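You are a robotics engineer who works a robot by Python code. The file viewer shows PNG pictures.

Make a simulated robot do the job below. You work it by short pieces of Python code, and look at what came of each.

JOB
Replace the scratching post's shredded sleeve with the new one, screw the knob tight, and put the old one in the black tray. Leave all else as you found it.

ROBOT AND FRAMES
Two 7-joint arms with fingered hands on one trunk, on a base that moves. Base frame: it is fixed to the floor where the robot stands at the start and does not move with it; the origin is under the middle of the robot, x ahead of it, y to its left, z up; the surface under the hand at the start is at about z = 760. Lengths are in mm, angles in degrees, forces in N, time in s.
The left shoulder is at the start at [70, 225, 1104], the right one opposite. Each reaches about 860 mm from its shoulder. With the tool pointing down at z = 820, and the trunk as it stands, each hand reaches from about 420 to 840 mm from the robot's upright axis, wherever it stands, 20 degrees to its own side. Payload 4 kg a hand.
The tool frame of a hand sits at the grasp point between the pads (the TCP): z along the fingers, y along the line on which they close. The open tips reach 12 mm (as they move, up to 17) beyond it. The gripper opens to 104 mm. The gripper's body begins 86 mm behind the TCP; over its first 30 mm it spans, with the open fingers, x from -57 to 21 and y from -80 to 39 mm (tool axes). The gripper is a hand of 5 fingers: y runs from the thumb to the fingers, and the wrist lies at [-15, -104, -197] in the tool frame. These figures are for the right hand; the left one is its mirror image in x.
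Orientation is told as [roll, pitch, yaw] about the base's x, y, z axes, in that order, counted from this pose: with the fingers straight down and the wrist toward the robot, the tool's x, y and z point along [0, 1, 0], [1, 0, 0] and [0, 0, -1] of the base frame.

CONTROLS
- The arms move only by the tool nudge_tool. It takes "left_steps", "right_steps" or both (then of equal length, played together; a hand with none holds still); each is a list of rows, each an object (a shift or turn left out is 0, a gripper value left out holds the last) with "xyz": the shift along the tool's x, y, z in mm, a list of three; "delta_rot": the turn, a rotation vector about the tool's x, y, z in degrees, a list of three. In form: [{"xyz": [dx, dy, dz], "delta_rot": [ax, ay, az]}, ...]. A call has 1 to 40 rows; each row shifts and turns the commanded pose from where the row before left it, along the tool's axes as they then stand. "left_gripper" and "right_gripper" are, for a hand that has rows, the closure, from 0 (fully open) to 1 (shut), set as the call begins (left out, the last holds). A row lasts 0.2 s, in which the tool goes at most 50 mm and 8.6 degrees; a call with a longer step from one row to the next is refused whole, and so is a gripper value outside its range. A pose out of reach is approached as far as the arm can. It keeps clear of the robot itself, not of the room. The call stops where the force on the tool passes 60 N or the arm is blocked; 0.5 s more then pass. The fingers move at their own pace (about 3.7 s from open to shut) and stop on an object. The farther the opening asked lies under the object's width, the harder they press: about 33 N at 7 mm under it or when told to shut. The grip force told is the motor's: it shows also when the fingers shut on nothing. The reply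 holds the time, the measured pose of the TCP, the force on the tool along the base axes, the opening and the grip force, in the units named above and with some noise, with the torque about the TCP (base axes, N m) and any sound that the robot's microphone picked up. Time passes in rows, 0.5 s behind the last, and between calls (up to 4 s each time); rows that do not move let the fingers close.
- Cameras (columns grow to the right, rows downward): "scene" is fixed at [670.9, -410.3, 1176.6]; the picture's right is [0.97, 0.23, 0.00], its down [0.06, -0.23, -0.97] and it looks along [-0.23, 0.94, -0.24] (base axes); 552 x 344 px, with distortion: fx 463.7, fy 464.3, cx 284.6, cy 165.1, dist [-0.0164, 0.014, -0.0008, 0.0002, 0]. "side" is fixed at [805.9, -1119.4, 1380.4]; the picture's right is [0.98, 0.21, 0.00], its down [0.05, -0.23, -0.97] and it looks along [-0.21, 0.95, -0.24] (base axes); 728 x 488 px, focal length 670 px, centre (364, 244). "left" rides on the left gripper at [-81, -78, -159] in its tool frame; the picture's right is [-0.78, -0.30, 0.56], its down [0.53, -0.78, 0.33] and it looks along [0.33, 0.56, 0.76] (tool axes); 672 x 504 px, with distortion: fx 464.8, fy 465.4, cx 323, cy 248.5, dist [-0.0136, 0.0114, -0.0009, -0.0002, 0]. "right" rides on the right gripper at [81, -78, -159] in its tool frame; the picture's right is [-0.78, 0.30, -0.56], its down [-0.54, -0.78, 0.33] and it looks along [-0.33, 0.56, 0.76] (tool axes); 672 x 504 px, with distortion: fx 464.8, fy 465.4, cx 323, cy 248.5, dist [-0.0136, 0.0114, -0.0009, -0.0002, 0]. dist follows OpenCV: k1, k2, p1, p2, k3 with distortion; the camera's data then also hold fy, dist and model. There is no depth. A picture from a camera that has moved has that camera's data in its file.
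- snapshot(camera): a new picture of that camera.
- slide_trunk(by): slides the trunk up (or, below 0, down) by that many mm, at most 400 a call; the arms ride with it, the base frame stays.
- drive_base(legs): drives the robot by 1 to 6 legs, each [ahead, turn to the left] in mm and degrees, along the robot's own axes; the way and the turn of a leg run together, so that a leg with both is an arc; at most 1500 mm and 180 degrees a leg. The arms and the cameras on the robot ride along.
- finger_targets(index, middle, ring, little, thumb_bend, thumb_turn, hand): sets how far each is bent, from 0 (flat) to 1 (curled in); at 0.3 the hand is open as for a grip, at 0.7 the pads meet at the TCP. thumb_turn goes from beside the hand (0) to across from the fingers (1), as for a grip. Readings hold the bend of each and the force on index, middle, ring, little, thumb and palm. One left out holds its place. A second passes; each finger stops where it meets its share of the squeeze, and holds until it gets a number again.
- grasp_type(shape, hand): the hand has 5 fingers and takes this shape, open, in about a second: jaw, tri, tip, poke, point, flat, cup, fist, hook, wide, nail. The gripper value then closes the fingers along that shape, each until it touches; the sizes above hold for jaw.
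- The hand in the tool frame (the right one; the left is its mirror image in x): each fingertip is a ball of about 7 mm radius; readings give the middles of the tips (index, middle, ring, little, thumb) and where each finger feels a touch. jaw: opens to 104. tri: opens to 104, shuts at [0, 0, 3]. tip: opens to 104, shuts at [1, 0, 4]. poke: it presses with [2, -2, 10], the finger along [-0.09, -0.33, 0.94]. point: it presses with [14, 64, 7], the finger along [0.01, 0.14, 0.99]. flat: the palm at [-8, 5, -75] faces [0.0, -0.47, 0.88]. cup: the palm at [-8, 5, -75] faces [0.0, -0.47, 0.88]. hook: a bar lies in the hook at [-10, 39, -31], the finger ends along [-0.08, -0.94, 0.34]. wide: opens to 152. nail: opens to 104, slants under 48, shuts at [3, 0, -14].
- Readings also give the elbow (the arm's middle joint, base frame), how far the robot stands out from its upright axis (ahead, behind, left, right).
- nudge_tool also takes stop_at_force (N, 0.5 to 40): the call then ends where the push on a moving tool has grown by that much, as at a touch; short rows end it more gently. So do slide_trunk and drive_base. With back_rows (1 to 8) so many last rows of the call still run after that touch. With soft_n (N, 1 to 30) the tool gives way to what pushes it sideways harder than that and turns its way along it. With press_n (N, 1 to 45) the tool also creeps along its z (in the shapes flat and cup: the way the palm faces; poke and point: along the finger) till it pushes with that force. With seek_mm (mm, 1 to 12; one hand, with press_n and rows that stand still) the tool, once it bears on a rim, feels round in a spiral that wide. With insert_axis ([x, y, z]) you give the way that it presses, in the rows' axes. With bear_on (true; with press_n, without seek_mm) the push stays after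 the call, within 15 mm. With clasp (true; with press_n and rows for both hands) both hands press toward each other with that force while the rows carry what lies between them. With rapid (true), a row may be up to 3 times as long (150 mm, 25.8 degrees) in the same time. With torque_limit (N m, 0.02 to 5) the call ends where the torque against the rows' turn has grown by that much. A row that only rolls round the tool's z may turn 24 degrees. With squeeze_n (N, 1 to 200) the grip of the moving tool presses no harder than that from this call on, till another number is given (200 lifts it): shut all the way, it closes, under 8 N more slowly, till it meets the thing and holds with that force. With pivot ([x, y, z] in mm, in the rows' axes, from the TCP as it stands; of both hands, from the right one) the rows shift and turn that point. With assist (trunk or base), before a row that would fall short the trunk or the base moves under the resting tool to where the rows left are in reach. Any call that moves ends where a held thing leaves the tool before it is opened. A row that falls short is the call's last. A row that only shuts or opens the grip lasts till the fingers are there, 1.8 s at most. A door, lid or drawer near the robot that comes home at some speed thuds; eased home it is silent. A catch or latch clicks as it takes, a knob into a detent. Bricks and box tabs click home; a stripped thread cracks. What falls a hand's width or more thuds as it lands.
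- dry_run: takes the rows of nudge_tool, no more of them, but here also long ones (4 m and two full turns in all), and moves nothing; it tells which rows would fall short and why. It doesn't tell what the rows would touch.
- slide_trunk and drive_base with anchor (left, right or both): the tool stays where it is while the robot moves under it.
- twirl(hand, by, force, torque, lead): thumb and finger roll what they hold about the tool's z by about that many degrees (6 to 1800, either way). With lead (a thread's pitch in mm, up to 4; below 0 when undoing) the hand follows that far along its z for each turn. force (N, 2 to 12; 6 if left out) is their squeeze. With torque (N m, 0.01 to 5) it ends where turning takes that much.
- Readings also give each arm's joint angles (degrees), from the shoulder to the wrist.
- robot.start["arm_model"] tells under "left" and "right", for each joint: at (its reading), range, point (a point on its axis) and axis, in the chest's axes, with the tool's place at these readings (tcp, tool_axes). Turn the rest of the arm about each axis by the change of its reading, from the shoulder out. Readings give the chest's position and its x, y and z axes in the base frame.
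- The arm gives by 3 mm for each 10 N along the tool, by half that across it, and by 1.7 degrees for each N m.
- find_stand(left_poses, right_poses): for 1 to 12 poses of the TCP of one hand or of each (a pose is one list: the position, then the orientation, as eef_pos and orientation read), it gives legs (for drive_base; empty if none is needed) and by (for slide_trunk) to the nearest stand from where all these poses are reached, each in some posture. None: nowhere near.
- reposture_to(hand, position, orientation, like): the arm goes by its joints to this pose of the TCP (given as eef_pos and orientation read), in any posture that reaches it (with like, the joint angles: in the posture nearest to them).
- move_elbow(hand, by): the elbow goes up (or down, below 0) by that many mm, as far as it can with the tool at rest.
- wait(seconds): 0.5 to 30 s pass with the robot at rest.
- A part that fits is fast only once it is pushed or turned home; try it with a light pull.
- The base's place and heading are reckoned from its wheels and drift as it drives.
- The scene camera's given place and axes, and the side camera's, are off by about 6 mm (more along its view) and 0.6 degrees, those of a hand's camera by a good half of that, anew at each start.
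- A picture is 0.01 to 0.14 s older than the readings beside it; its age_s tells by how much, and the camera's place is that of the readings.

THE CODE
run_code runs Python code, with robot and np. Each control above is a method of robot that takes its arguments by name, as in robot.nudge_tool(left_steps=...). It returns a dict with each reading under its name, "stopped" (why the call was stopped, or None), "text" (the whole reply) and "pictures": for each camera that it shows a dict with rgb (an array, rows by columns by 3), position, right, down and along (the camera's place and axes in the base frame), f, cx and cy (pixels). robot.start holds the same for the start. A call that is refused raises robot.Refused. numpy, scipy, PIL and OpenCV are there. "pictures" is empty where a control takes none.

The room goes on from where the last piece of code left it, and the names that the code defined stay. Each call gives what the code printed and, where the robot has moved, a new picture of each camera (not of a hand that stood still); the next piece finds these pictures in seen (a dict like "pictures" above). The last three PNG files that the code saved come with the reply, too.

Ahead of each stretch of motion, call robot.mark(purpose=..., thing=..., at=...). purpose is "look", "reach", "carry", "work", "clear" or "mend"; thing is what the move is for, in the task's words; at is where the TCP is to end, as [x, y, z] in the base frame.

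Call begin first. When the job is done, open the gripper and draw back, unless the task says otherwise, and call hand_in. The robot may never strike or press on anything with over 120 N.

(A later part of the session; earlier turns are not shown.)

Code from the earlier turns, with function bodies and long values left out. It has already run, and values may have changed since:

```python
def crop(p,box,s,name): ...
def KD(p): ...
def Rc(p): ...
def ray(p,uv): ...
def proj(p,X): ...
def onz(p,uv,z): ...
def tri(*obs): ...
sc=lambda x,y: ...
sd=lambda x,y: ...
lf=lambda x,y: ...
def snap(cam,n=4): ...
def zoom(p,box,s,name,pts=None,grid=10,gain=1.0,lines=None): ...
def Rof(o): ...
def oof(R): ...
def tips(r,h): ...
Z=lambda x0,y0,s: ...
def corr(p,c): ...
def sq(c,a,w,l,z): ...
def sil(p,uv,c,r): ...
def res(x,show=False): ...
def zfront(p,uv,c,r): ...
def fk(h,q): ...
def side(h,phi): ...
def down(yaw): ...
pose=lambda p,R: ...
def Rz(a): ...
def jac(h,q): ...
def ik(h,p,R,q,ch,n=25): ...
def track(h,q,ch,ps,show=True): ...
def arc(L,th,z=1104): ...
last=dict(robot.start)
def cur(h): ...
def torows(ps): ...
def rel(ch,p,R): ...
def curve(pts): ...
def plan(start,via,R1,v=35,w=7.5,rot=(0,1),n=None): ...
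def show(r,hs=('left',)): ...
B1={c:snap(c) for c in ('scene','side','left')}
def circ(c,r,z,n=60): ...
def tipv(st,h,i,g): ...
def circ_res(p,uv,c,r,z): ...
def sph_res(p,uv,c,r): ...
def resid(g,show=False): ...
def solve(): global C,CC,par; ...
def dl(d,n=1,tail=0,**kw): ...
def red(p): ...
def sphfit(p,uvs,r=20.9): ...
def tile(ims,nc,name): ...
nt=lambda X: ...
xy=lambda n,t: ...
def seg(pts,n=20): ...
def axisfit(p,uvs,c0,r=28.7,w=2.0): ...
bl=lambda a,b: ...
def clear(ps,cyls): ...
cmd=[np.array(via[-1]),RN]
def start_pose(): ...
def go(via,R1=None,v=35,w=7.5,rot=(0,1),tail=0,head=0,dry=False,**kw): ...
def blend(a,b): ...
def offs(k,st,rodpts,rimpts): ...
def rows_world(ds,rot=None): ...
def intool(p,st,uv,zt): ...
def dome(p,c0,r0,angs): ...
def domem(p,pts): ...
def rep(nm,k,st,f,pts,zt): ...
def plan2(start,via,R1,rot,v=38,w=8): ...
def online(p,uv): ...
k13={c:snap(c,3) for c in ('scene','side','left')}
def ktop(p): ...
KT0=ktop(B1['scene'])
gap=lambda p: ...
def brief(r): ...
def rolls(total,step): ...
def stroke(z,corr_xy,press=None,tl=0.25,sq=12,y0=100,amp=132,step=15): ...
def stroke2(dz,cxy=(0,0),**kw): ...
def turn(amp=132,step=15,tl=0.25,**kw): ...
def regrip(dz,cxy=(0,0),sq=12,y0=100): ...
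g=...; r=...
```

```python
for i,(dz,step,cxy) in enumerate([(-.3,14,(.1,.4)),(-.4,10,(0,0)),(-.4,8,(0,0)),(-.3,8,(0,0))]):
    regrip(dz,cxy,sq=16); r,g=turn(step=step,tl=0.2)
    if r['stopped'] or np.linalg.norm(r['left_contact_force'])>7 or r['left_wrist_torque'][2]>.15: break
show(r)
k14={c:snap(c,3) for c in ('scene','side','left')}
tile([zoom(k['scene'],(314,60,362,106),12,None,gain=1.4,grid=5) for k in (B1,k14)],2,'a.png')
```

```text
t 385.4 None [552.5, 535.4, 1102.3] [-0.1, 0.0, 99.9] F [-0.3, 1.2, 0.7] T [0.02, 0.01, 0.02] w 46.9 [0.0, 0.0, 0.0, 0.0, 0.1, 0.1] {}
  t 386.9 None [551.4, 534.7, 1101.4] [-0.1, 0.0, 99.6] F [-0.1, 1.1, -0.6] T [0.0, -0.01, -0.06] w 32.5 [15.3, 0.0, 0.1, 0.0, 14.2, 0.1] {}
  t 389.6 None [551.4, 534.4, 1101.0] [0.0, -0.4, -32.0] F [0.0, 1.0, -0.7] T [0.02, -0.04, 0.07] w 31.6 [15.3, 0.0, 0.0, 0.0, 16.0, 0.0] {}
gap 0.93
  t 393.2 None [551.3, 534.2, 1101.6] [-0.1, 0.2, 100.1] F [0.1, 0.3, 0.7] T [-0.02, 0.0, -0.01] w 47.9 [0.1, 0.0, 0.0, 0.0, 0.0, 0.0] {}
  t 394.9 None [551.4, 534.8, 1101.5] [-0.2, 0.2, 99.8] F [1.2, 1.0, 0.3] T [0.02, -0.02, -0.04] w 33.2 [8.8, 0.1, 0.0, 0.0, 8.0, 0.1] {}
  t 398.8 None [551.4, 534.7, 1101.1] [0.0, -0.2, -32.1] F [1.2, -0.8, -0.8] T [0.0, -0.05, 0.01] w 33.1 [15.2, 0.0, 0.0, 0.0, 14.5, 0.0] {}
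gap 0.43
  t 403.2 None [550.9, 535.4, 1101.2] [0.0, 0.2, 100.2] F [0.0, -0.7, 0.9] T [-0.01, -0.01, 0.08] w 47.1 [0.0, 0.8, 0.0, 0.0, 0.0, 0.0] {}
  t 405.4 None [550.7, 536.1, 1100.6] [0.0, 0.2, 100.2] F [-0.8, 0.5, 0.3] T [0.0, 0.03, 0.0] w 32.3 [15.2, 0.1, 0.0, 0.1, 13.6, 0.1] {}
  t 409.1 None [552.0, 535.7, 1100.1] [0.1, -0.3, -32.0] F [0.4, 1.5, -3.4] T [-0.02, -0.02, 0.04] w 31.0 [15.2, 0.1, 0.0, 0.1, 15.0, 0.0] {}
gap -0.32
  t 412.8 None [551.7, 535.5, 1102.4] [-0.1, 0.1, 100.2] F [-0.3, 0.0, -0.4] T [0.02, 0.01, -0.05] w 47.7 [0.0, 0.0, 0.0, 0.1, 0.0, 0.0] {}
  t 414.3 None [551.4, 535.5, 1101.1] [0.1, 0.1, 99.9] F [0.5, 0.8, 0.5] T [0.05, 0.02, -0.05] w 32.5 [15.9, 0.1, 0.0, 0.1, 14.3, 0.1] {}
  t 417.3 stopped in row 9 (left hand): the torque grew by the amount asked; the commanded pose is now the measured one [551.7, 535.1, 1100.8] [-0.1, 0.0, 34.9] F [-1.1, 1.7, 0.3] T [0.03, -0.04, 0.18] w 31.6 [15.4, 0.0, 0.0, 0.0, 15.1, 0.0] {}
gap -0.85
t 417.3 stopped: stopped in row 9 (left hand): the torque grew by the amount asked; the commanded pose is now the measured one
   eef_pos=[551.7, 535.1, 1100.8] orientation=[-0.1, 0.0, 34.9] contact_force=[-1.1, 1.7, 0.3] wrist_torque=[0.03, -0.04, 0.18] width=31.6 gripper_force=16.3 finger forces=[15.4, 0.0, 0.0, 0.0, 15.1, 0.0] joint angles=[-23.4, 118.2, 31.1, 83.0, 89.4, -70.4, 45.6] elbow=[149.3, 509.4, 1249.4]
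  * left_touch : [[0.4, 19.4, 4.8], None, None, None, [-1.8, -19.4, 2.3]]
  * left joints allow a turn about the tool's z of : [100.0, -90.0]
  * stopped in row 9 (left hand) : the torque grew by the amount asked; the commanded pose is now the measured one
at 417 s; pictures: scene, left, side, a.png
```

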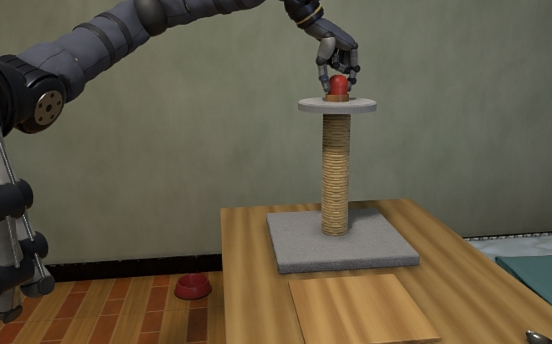

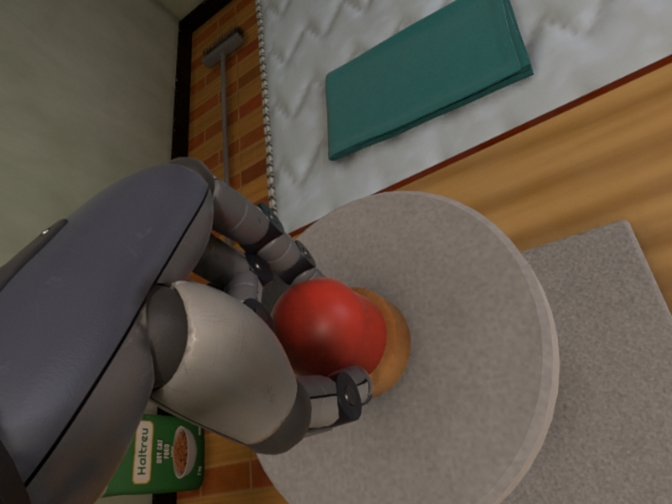

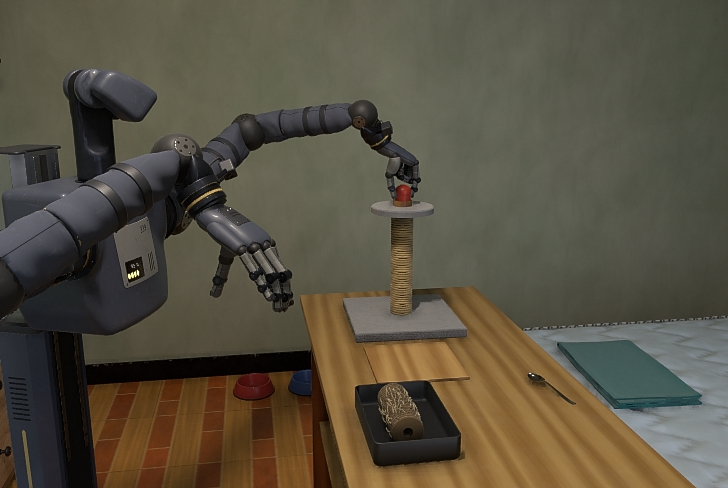

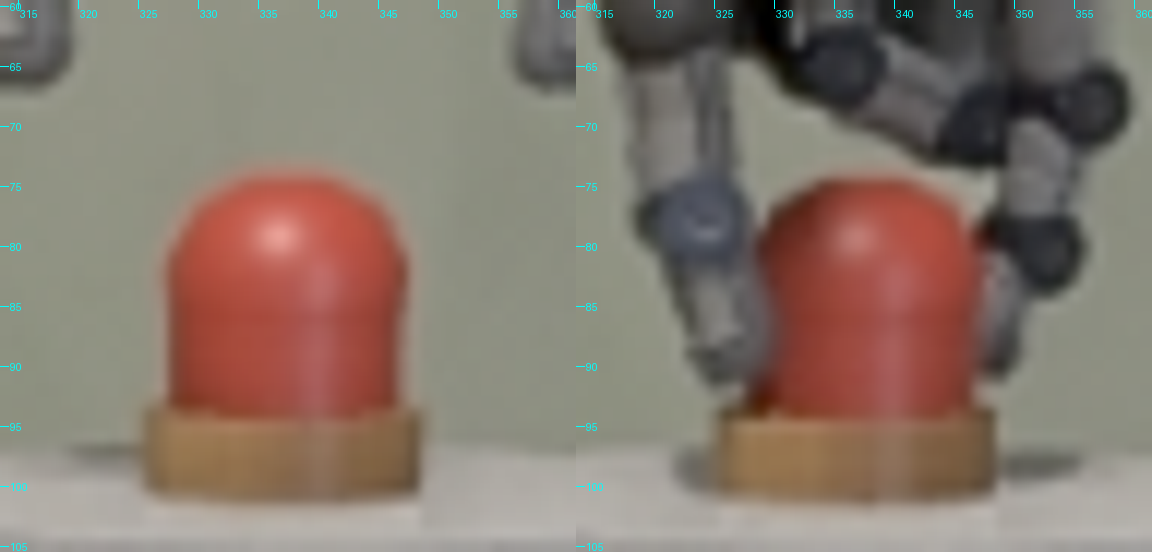

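```python
r=show(robot.nudge_tool(left_steps=[{},{}]+rolls(24,2),left_gripper=1,squeeze_n=28,torque_limit=0.2))
k15={c:snap(c,3) for c in ('scene','left')}
zoom(blend(k14['scene'],k15['scene']),(250,60,450,300),4,'a.png')
```

```text
t 422.4 stopped: stopped in row 13 (left hand): the torque grew by the amount asked; the commanded pose is now the measured one
   eef_pos=[551.5, 533.0, 1100.0] orientation=[0.1, -0.3, 15.8] contact_force=[-0.1, -1.3, -0.4] wrist_torque=[0.05, -0.04, 0.35] width=28.9 gripper_force=27.8 finger forces=[27.4, 0.1, 0.0, 0.1, 28.2, 0.0] joint angles=[-24.1, 113.6, 34.7, 80.2, 97.1, -66.7, 21.2] elbow=[144.6, 524.9, 1229.0]
  * left_touch : [[-0.4, 20.2, 3.8], None, None, None, [-1.0, -19.0, 2.5]]
  * left joints allow a turn about the tool's z of : [80.0, -110.0]
  * stopped in row 13 (left hand) : the torque grew by the amount asked; the commanded pose is now the measured one
at 422 s; pictures: scene, left, side, a.png
```

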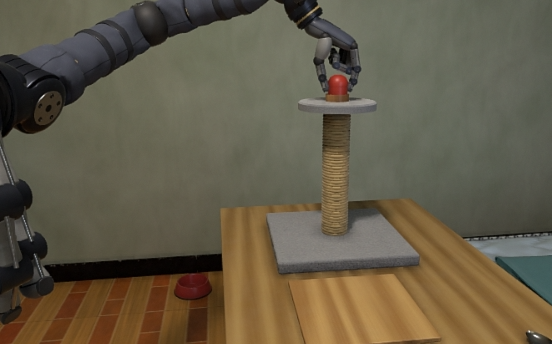

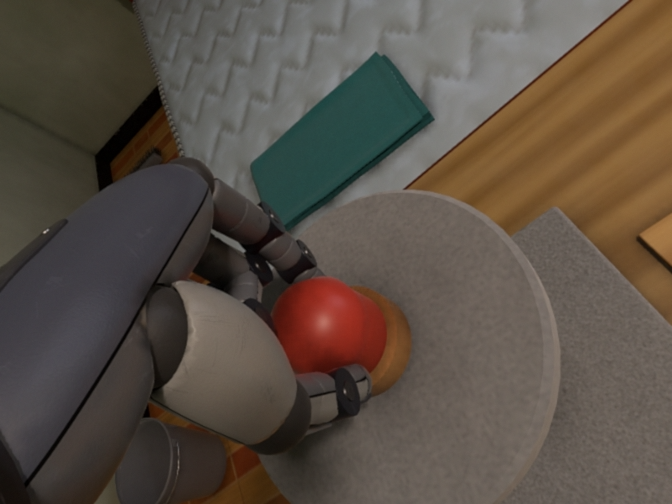

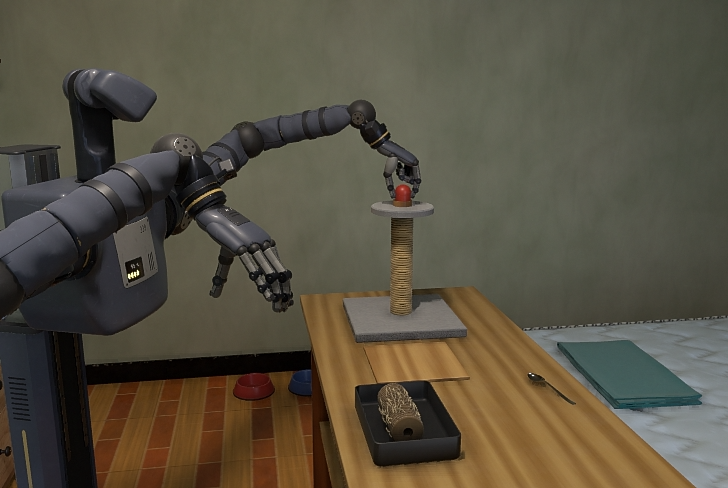

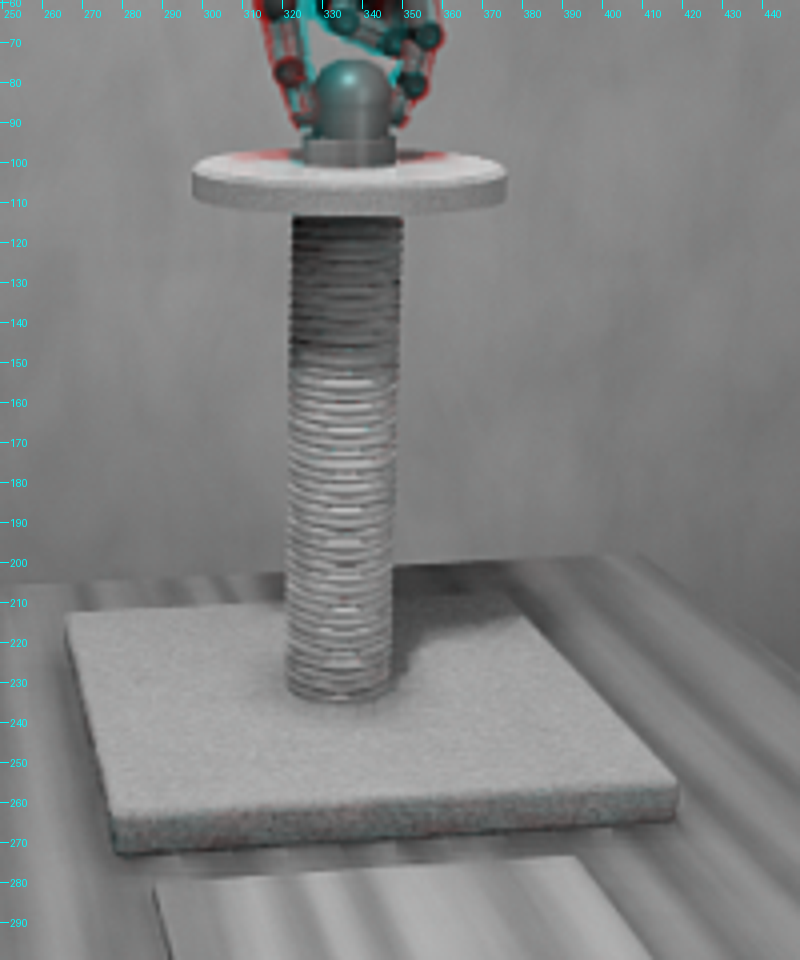

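```python
r=show(robot.nudge_tool(left_steps=rolls(22,2),squeeze_n=28,torque_limit=0.2))
k16={c:snap(c,3) for c in ('scene','left')}
zoom(blend(k14['scene'],k16['scene']),(250,60,450,300),4,'a.png')
```

```text
t 427.0 stopped: stopped in row 11 (left hand): the torque grew by the amount asked; the commanded pose is now the measured one
   eef_pos=[550.3, 534.0, 1100.6] orientation=[0.0, -0.2, -2.7] contact_force=[-1.3, -2.9, -0.7] wrist_torque=[0.0, -0.03, 0.48] width=28.8 gripper_force=27.8 finger forces=[28.9, 0.0, 0.0, 0.0, 30.8, 0.0] joint angles=[-28.3, 112.1, 39.5, 73.8, 109.2, -66.8, -4.6] elbow=[148.1, 526.5, 1217.3]
  * left_touch : [[0.1, 20.3, 4.1], None, None, None, [-0.7, -19.0, 2.4]]
  * left joints allow a turn about the tool's z of : [60.0, -130.0]
  * stopped in row 11 (left hand) : the torque grew by the amount asked; the commanded pose is now the measured one
at 427 s; pictures: scene, left, side, a.png
```

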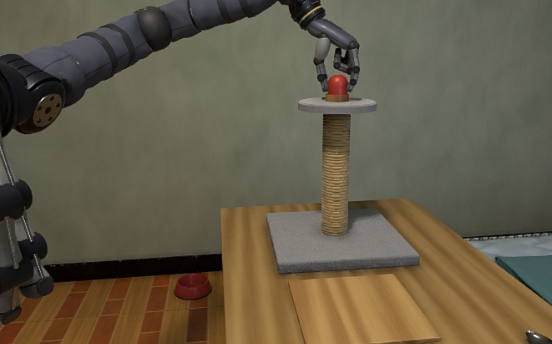

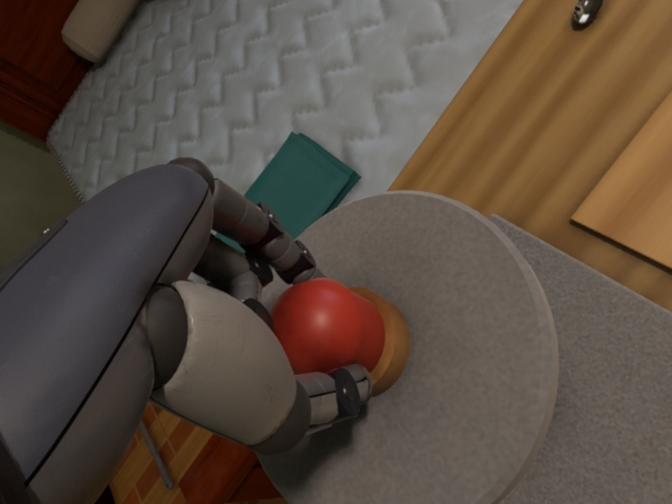

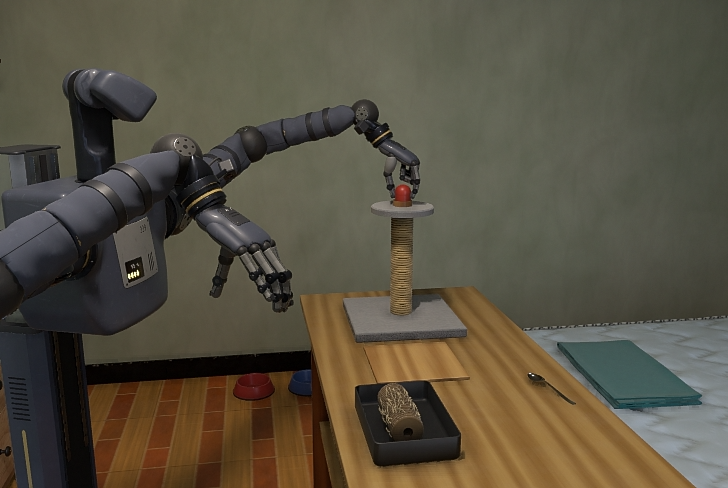

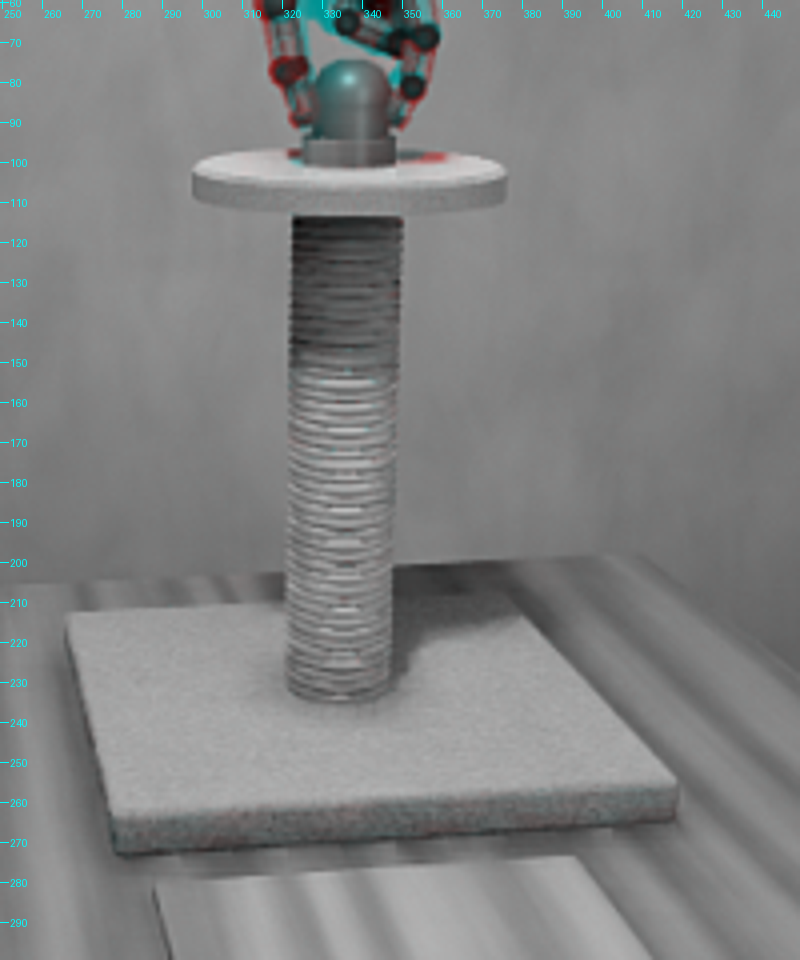

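```python
cmd[:]=None,None
robot.mark(purpose='clear',thing='knob',at=[410,470,1165])
p_,_=cur('left')
r=go([p_+[0,0,50],p_+[0,0,75],[410,470,1165]],down(0),v=28,head=3,left_gripper=0)
E={c:snap(c,4) for c in ('scene','side')}
print('knob height vs start',gap(E['scene']))
tile([zoom(k['scene'],(250,60,450,344),3,None,gain=1.3,grid=0) for k in (B1,E)],2,'a.png')
tile([zoom(k['side'],(290,170,600,488),2,None,gain=1.3,grid=0) for k in (B1,E)],2,'b.png')
tile([zoom(k['scene'],(314,60,362,116),12,None,gain=1.4,grid=5) for k in (B1,E)],2,'c.png')
```

```text
t 431.9 stopped: None
   eef_pos=[409.6, 471.6, 1165.3] orientation=[0.1, 0.1, -0.7] contact_force=[-0.1, -0.2, -0.1] wrist_torque=[0.01, 0.01, 0.03] width=103.9 gripper_force=0.0 finger forces=[0.0, 0.0, 0.0, 0.1, 0.0, 0.0] joint angles=[4.2, 96.5, 39.4, 101.2, 97.0, -95.1, 14.8] elbow=[83.3, 552.2, 1155.5]
  * left joints allow a turn about the tool's z of : [100.0, -140.0]
knob height vs start -0.23
at 432 s; pictures: scene, left, side, a.png, b.png, c.png
```

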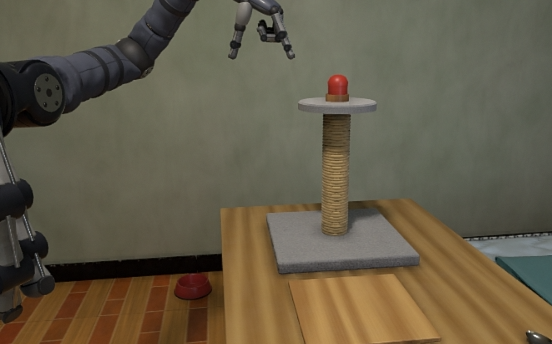

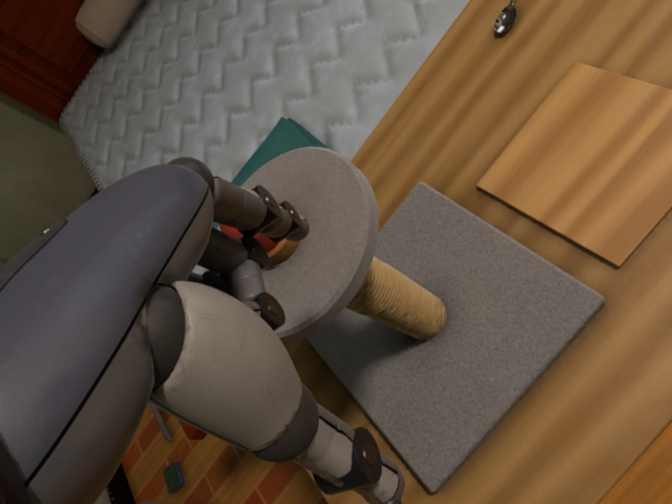

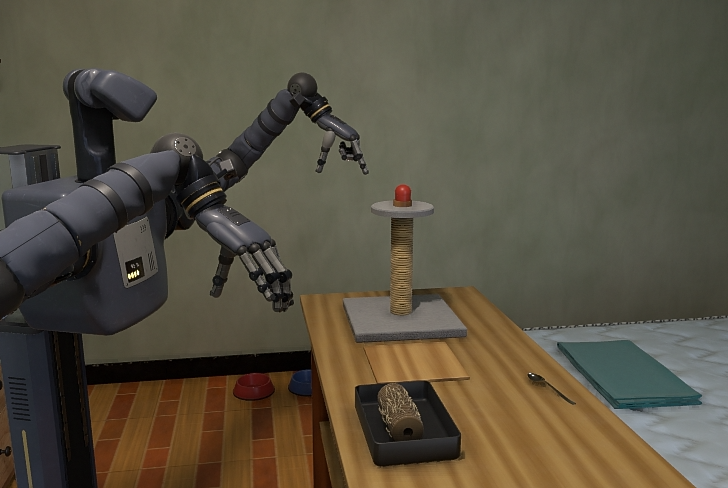

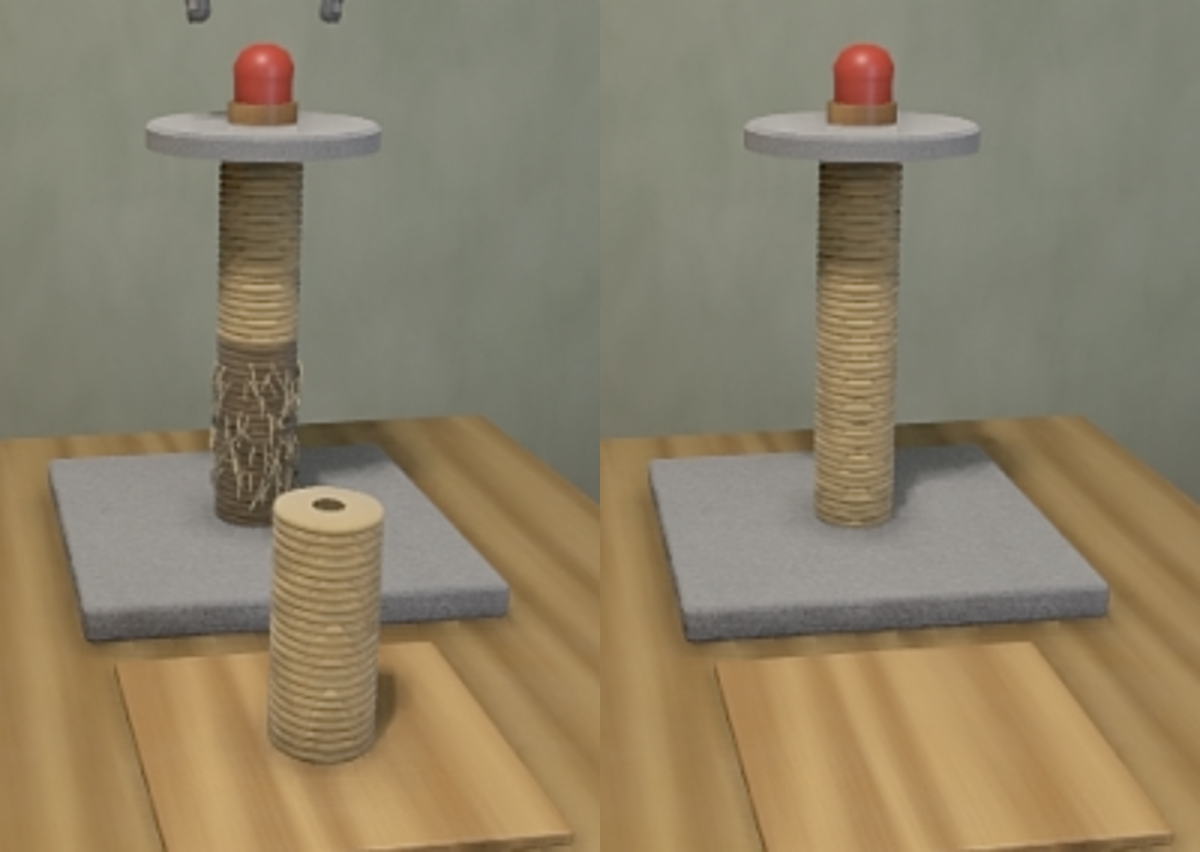

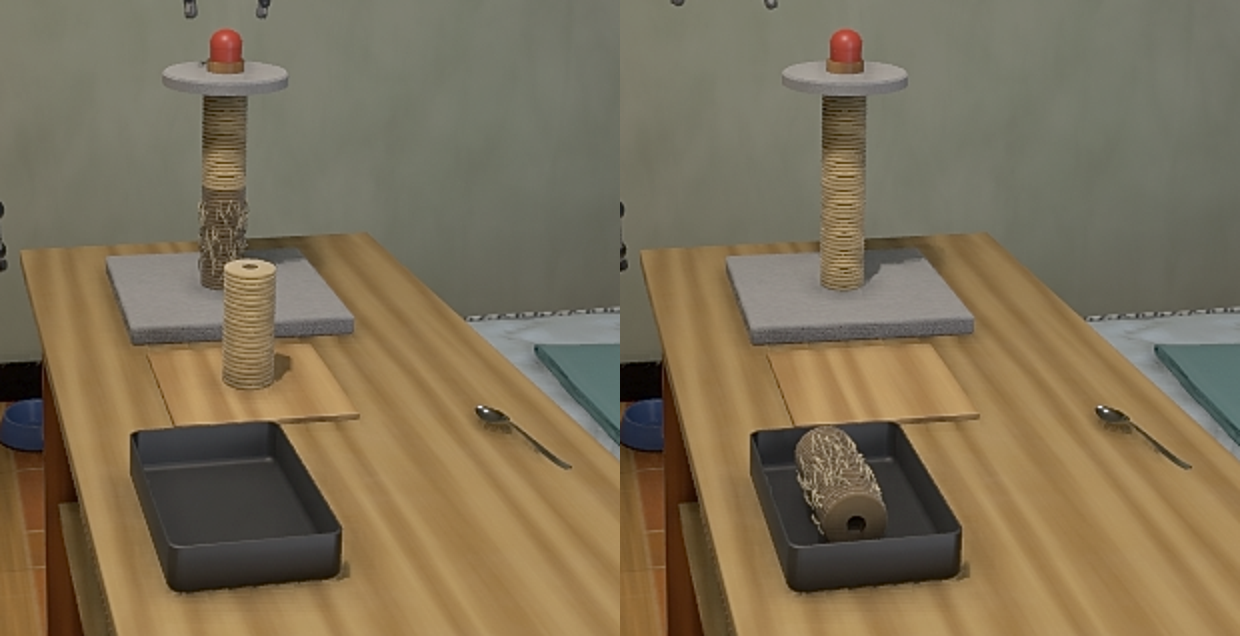

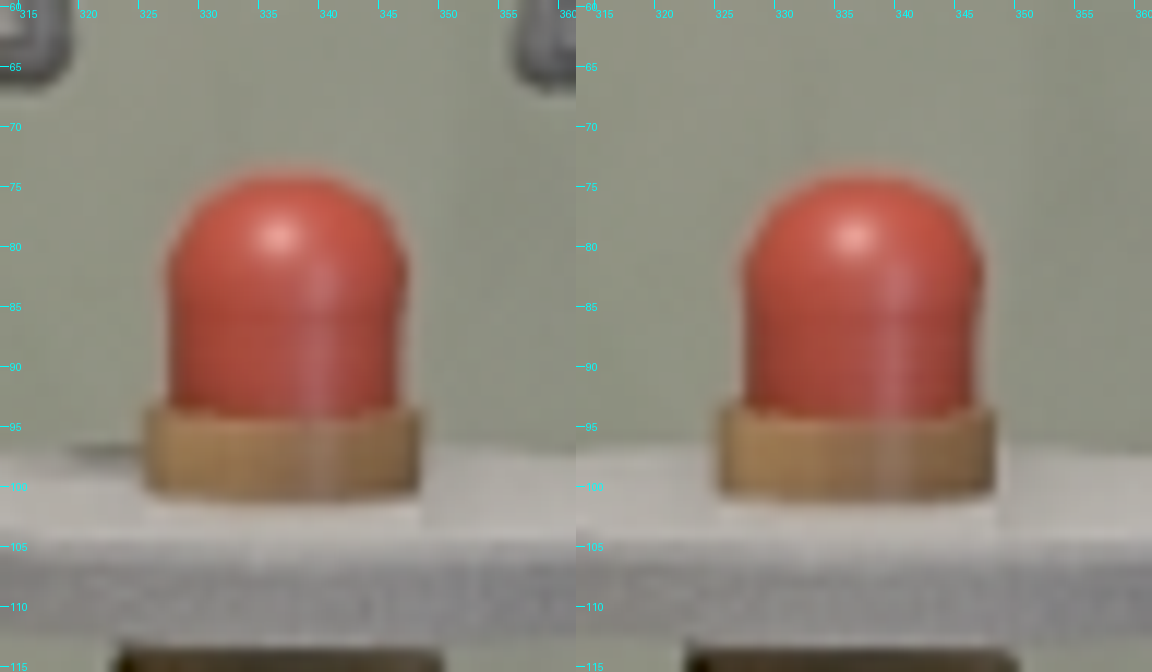

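Request:
hand_in()

```text
Handed in.
```

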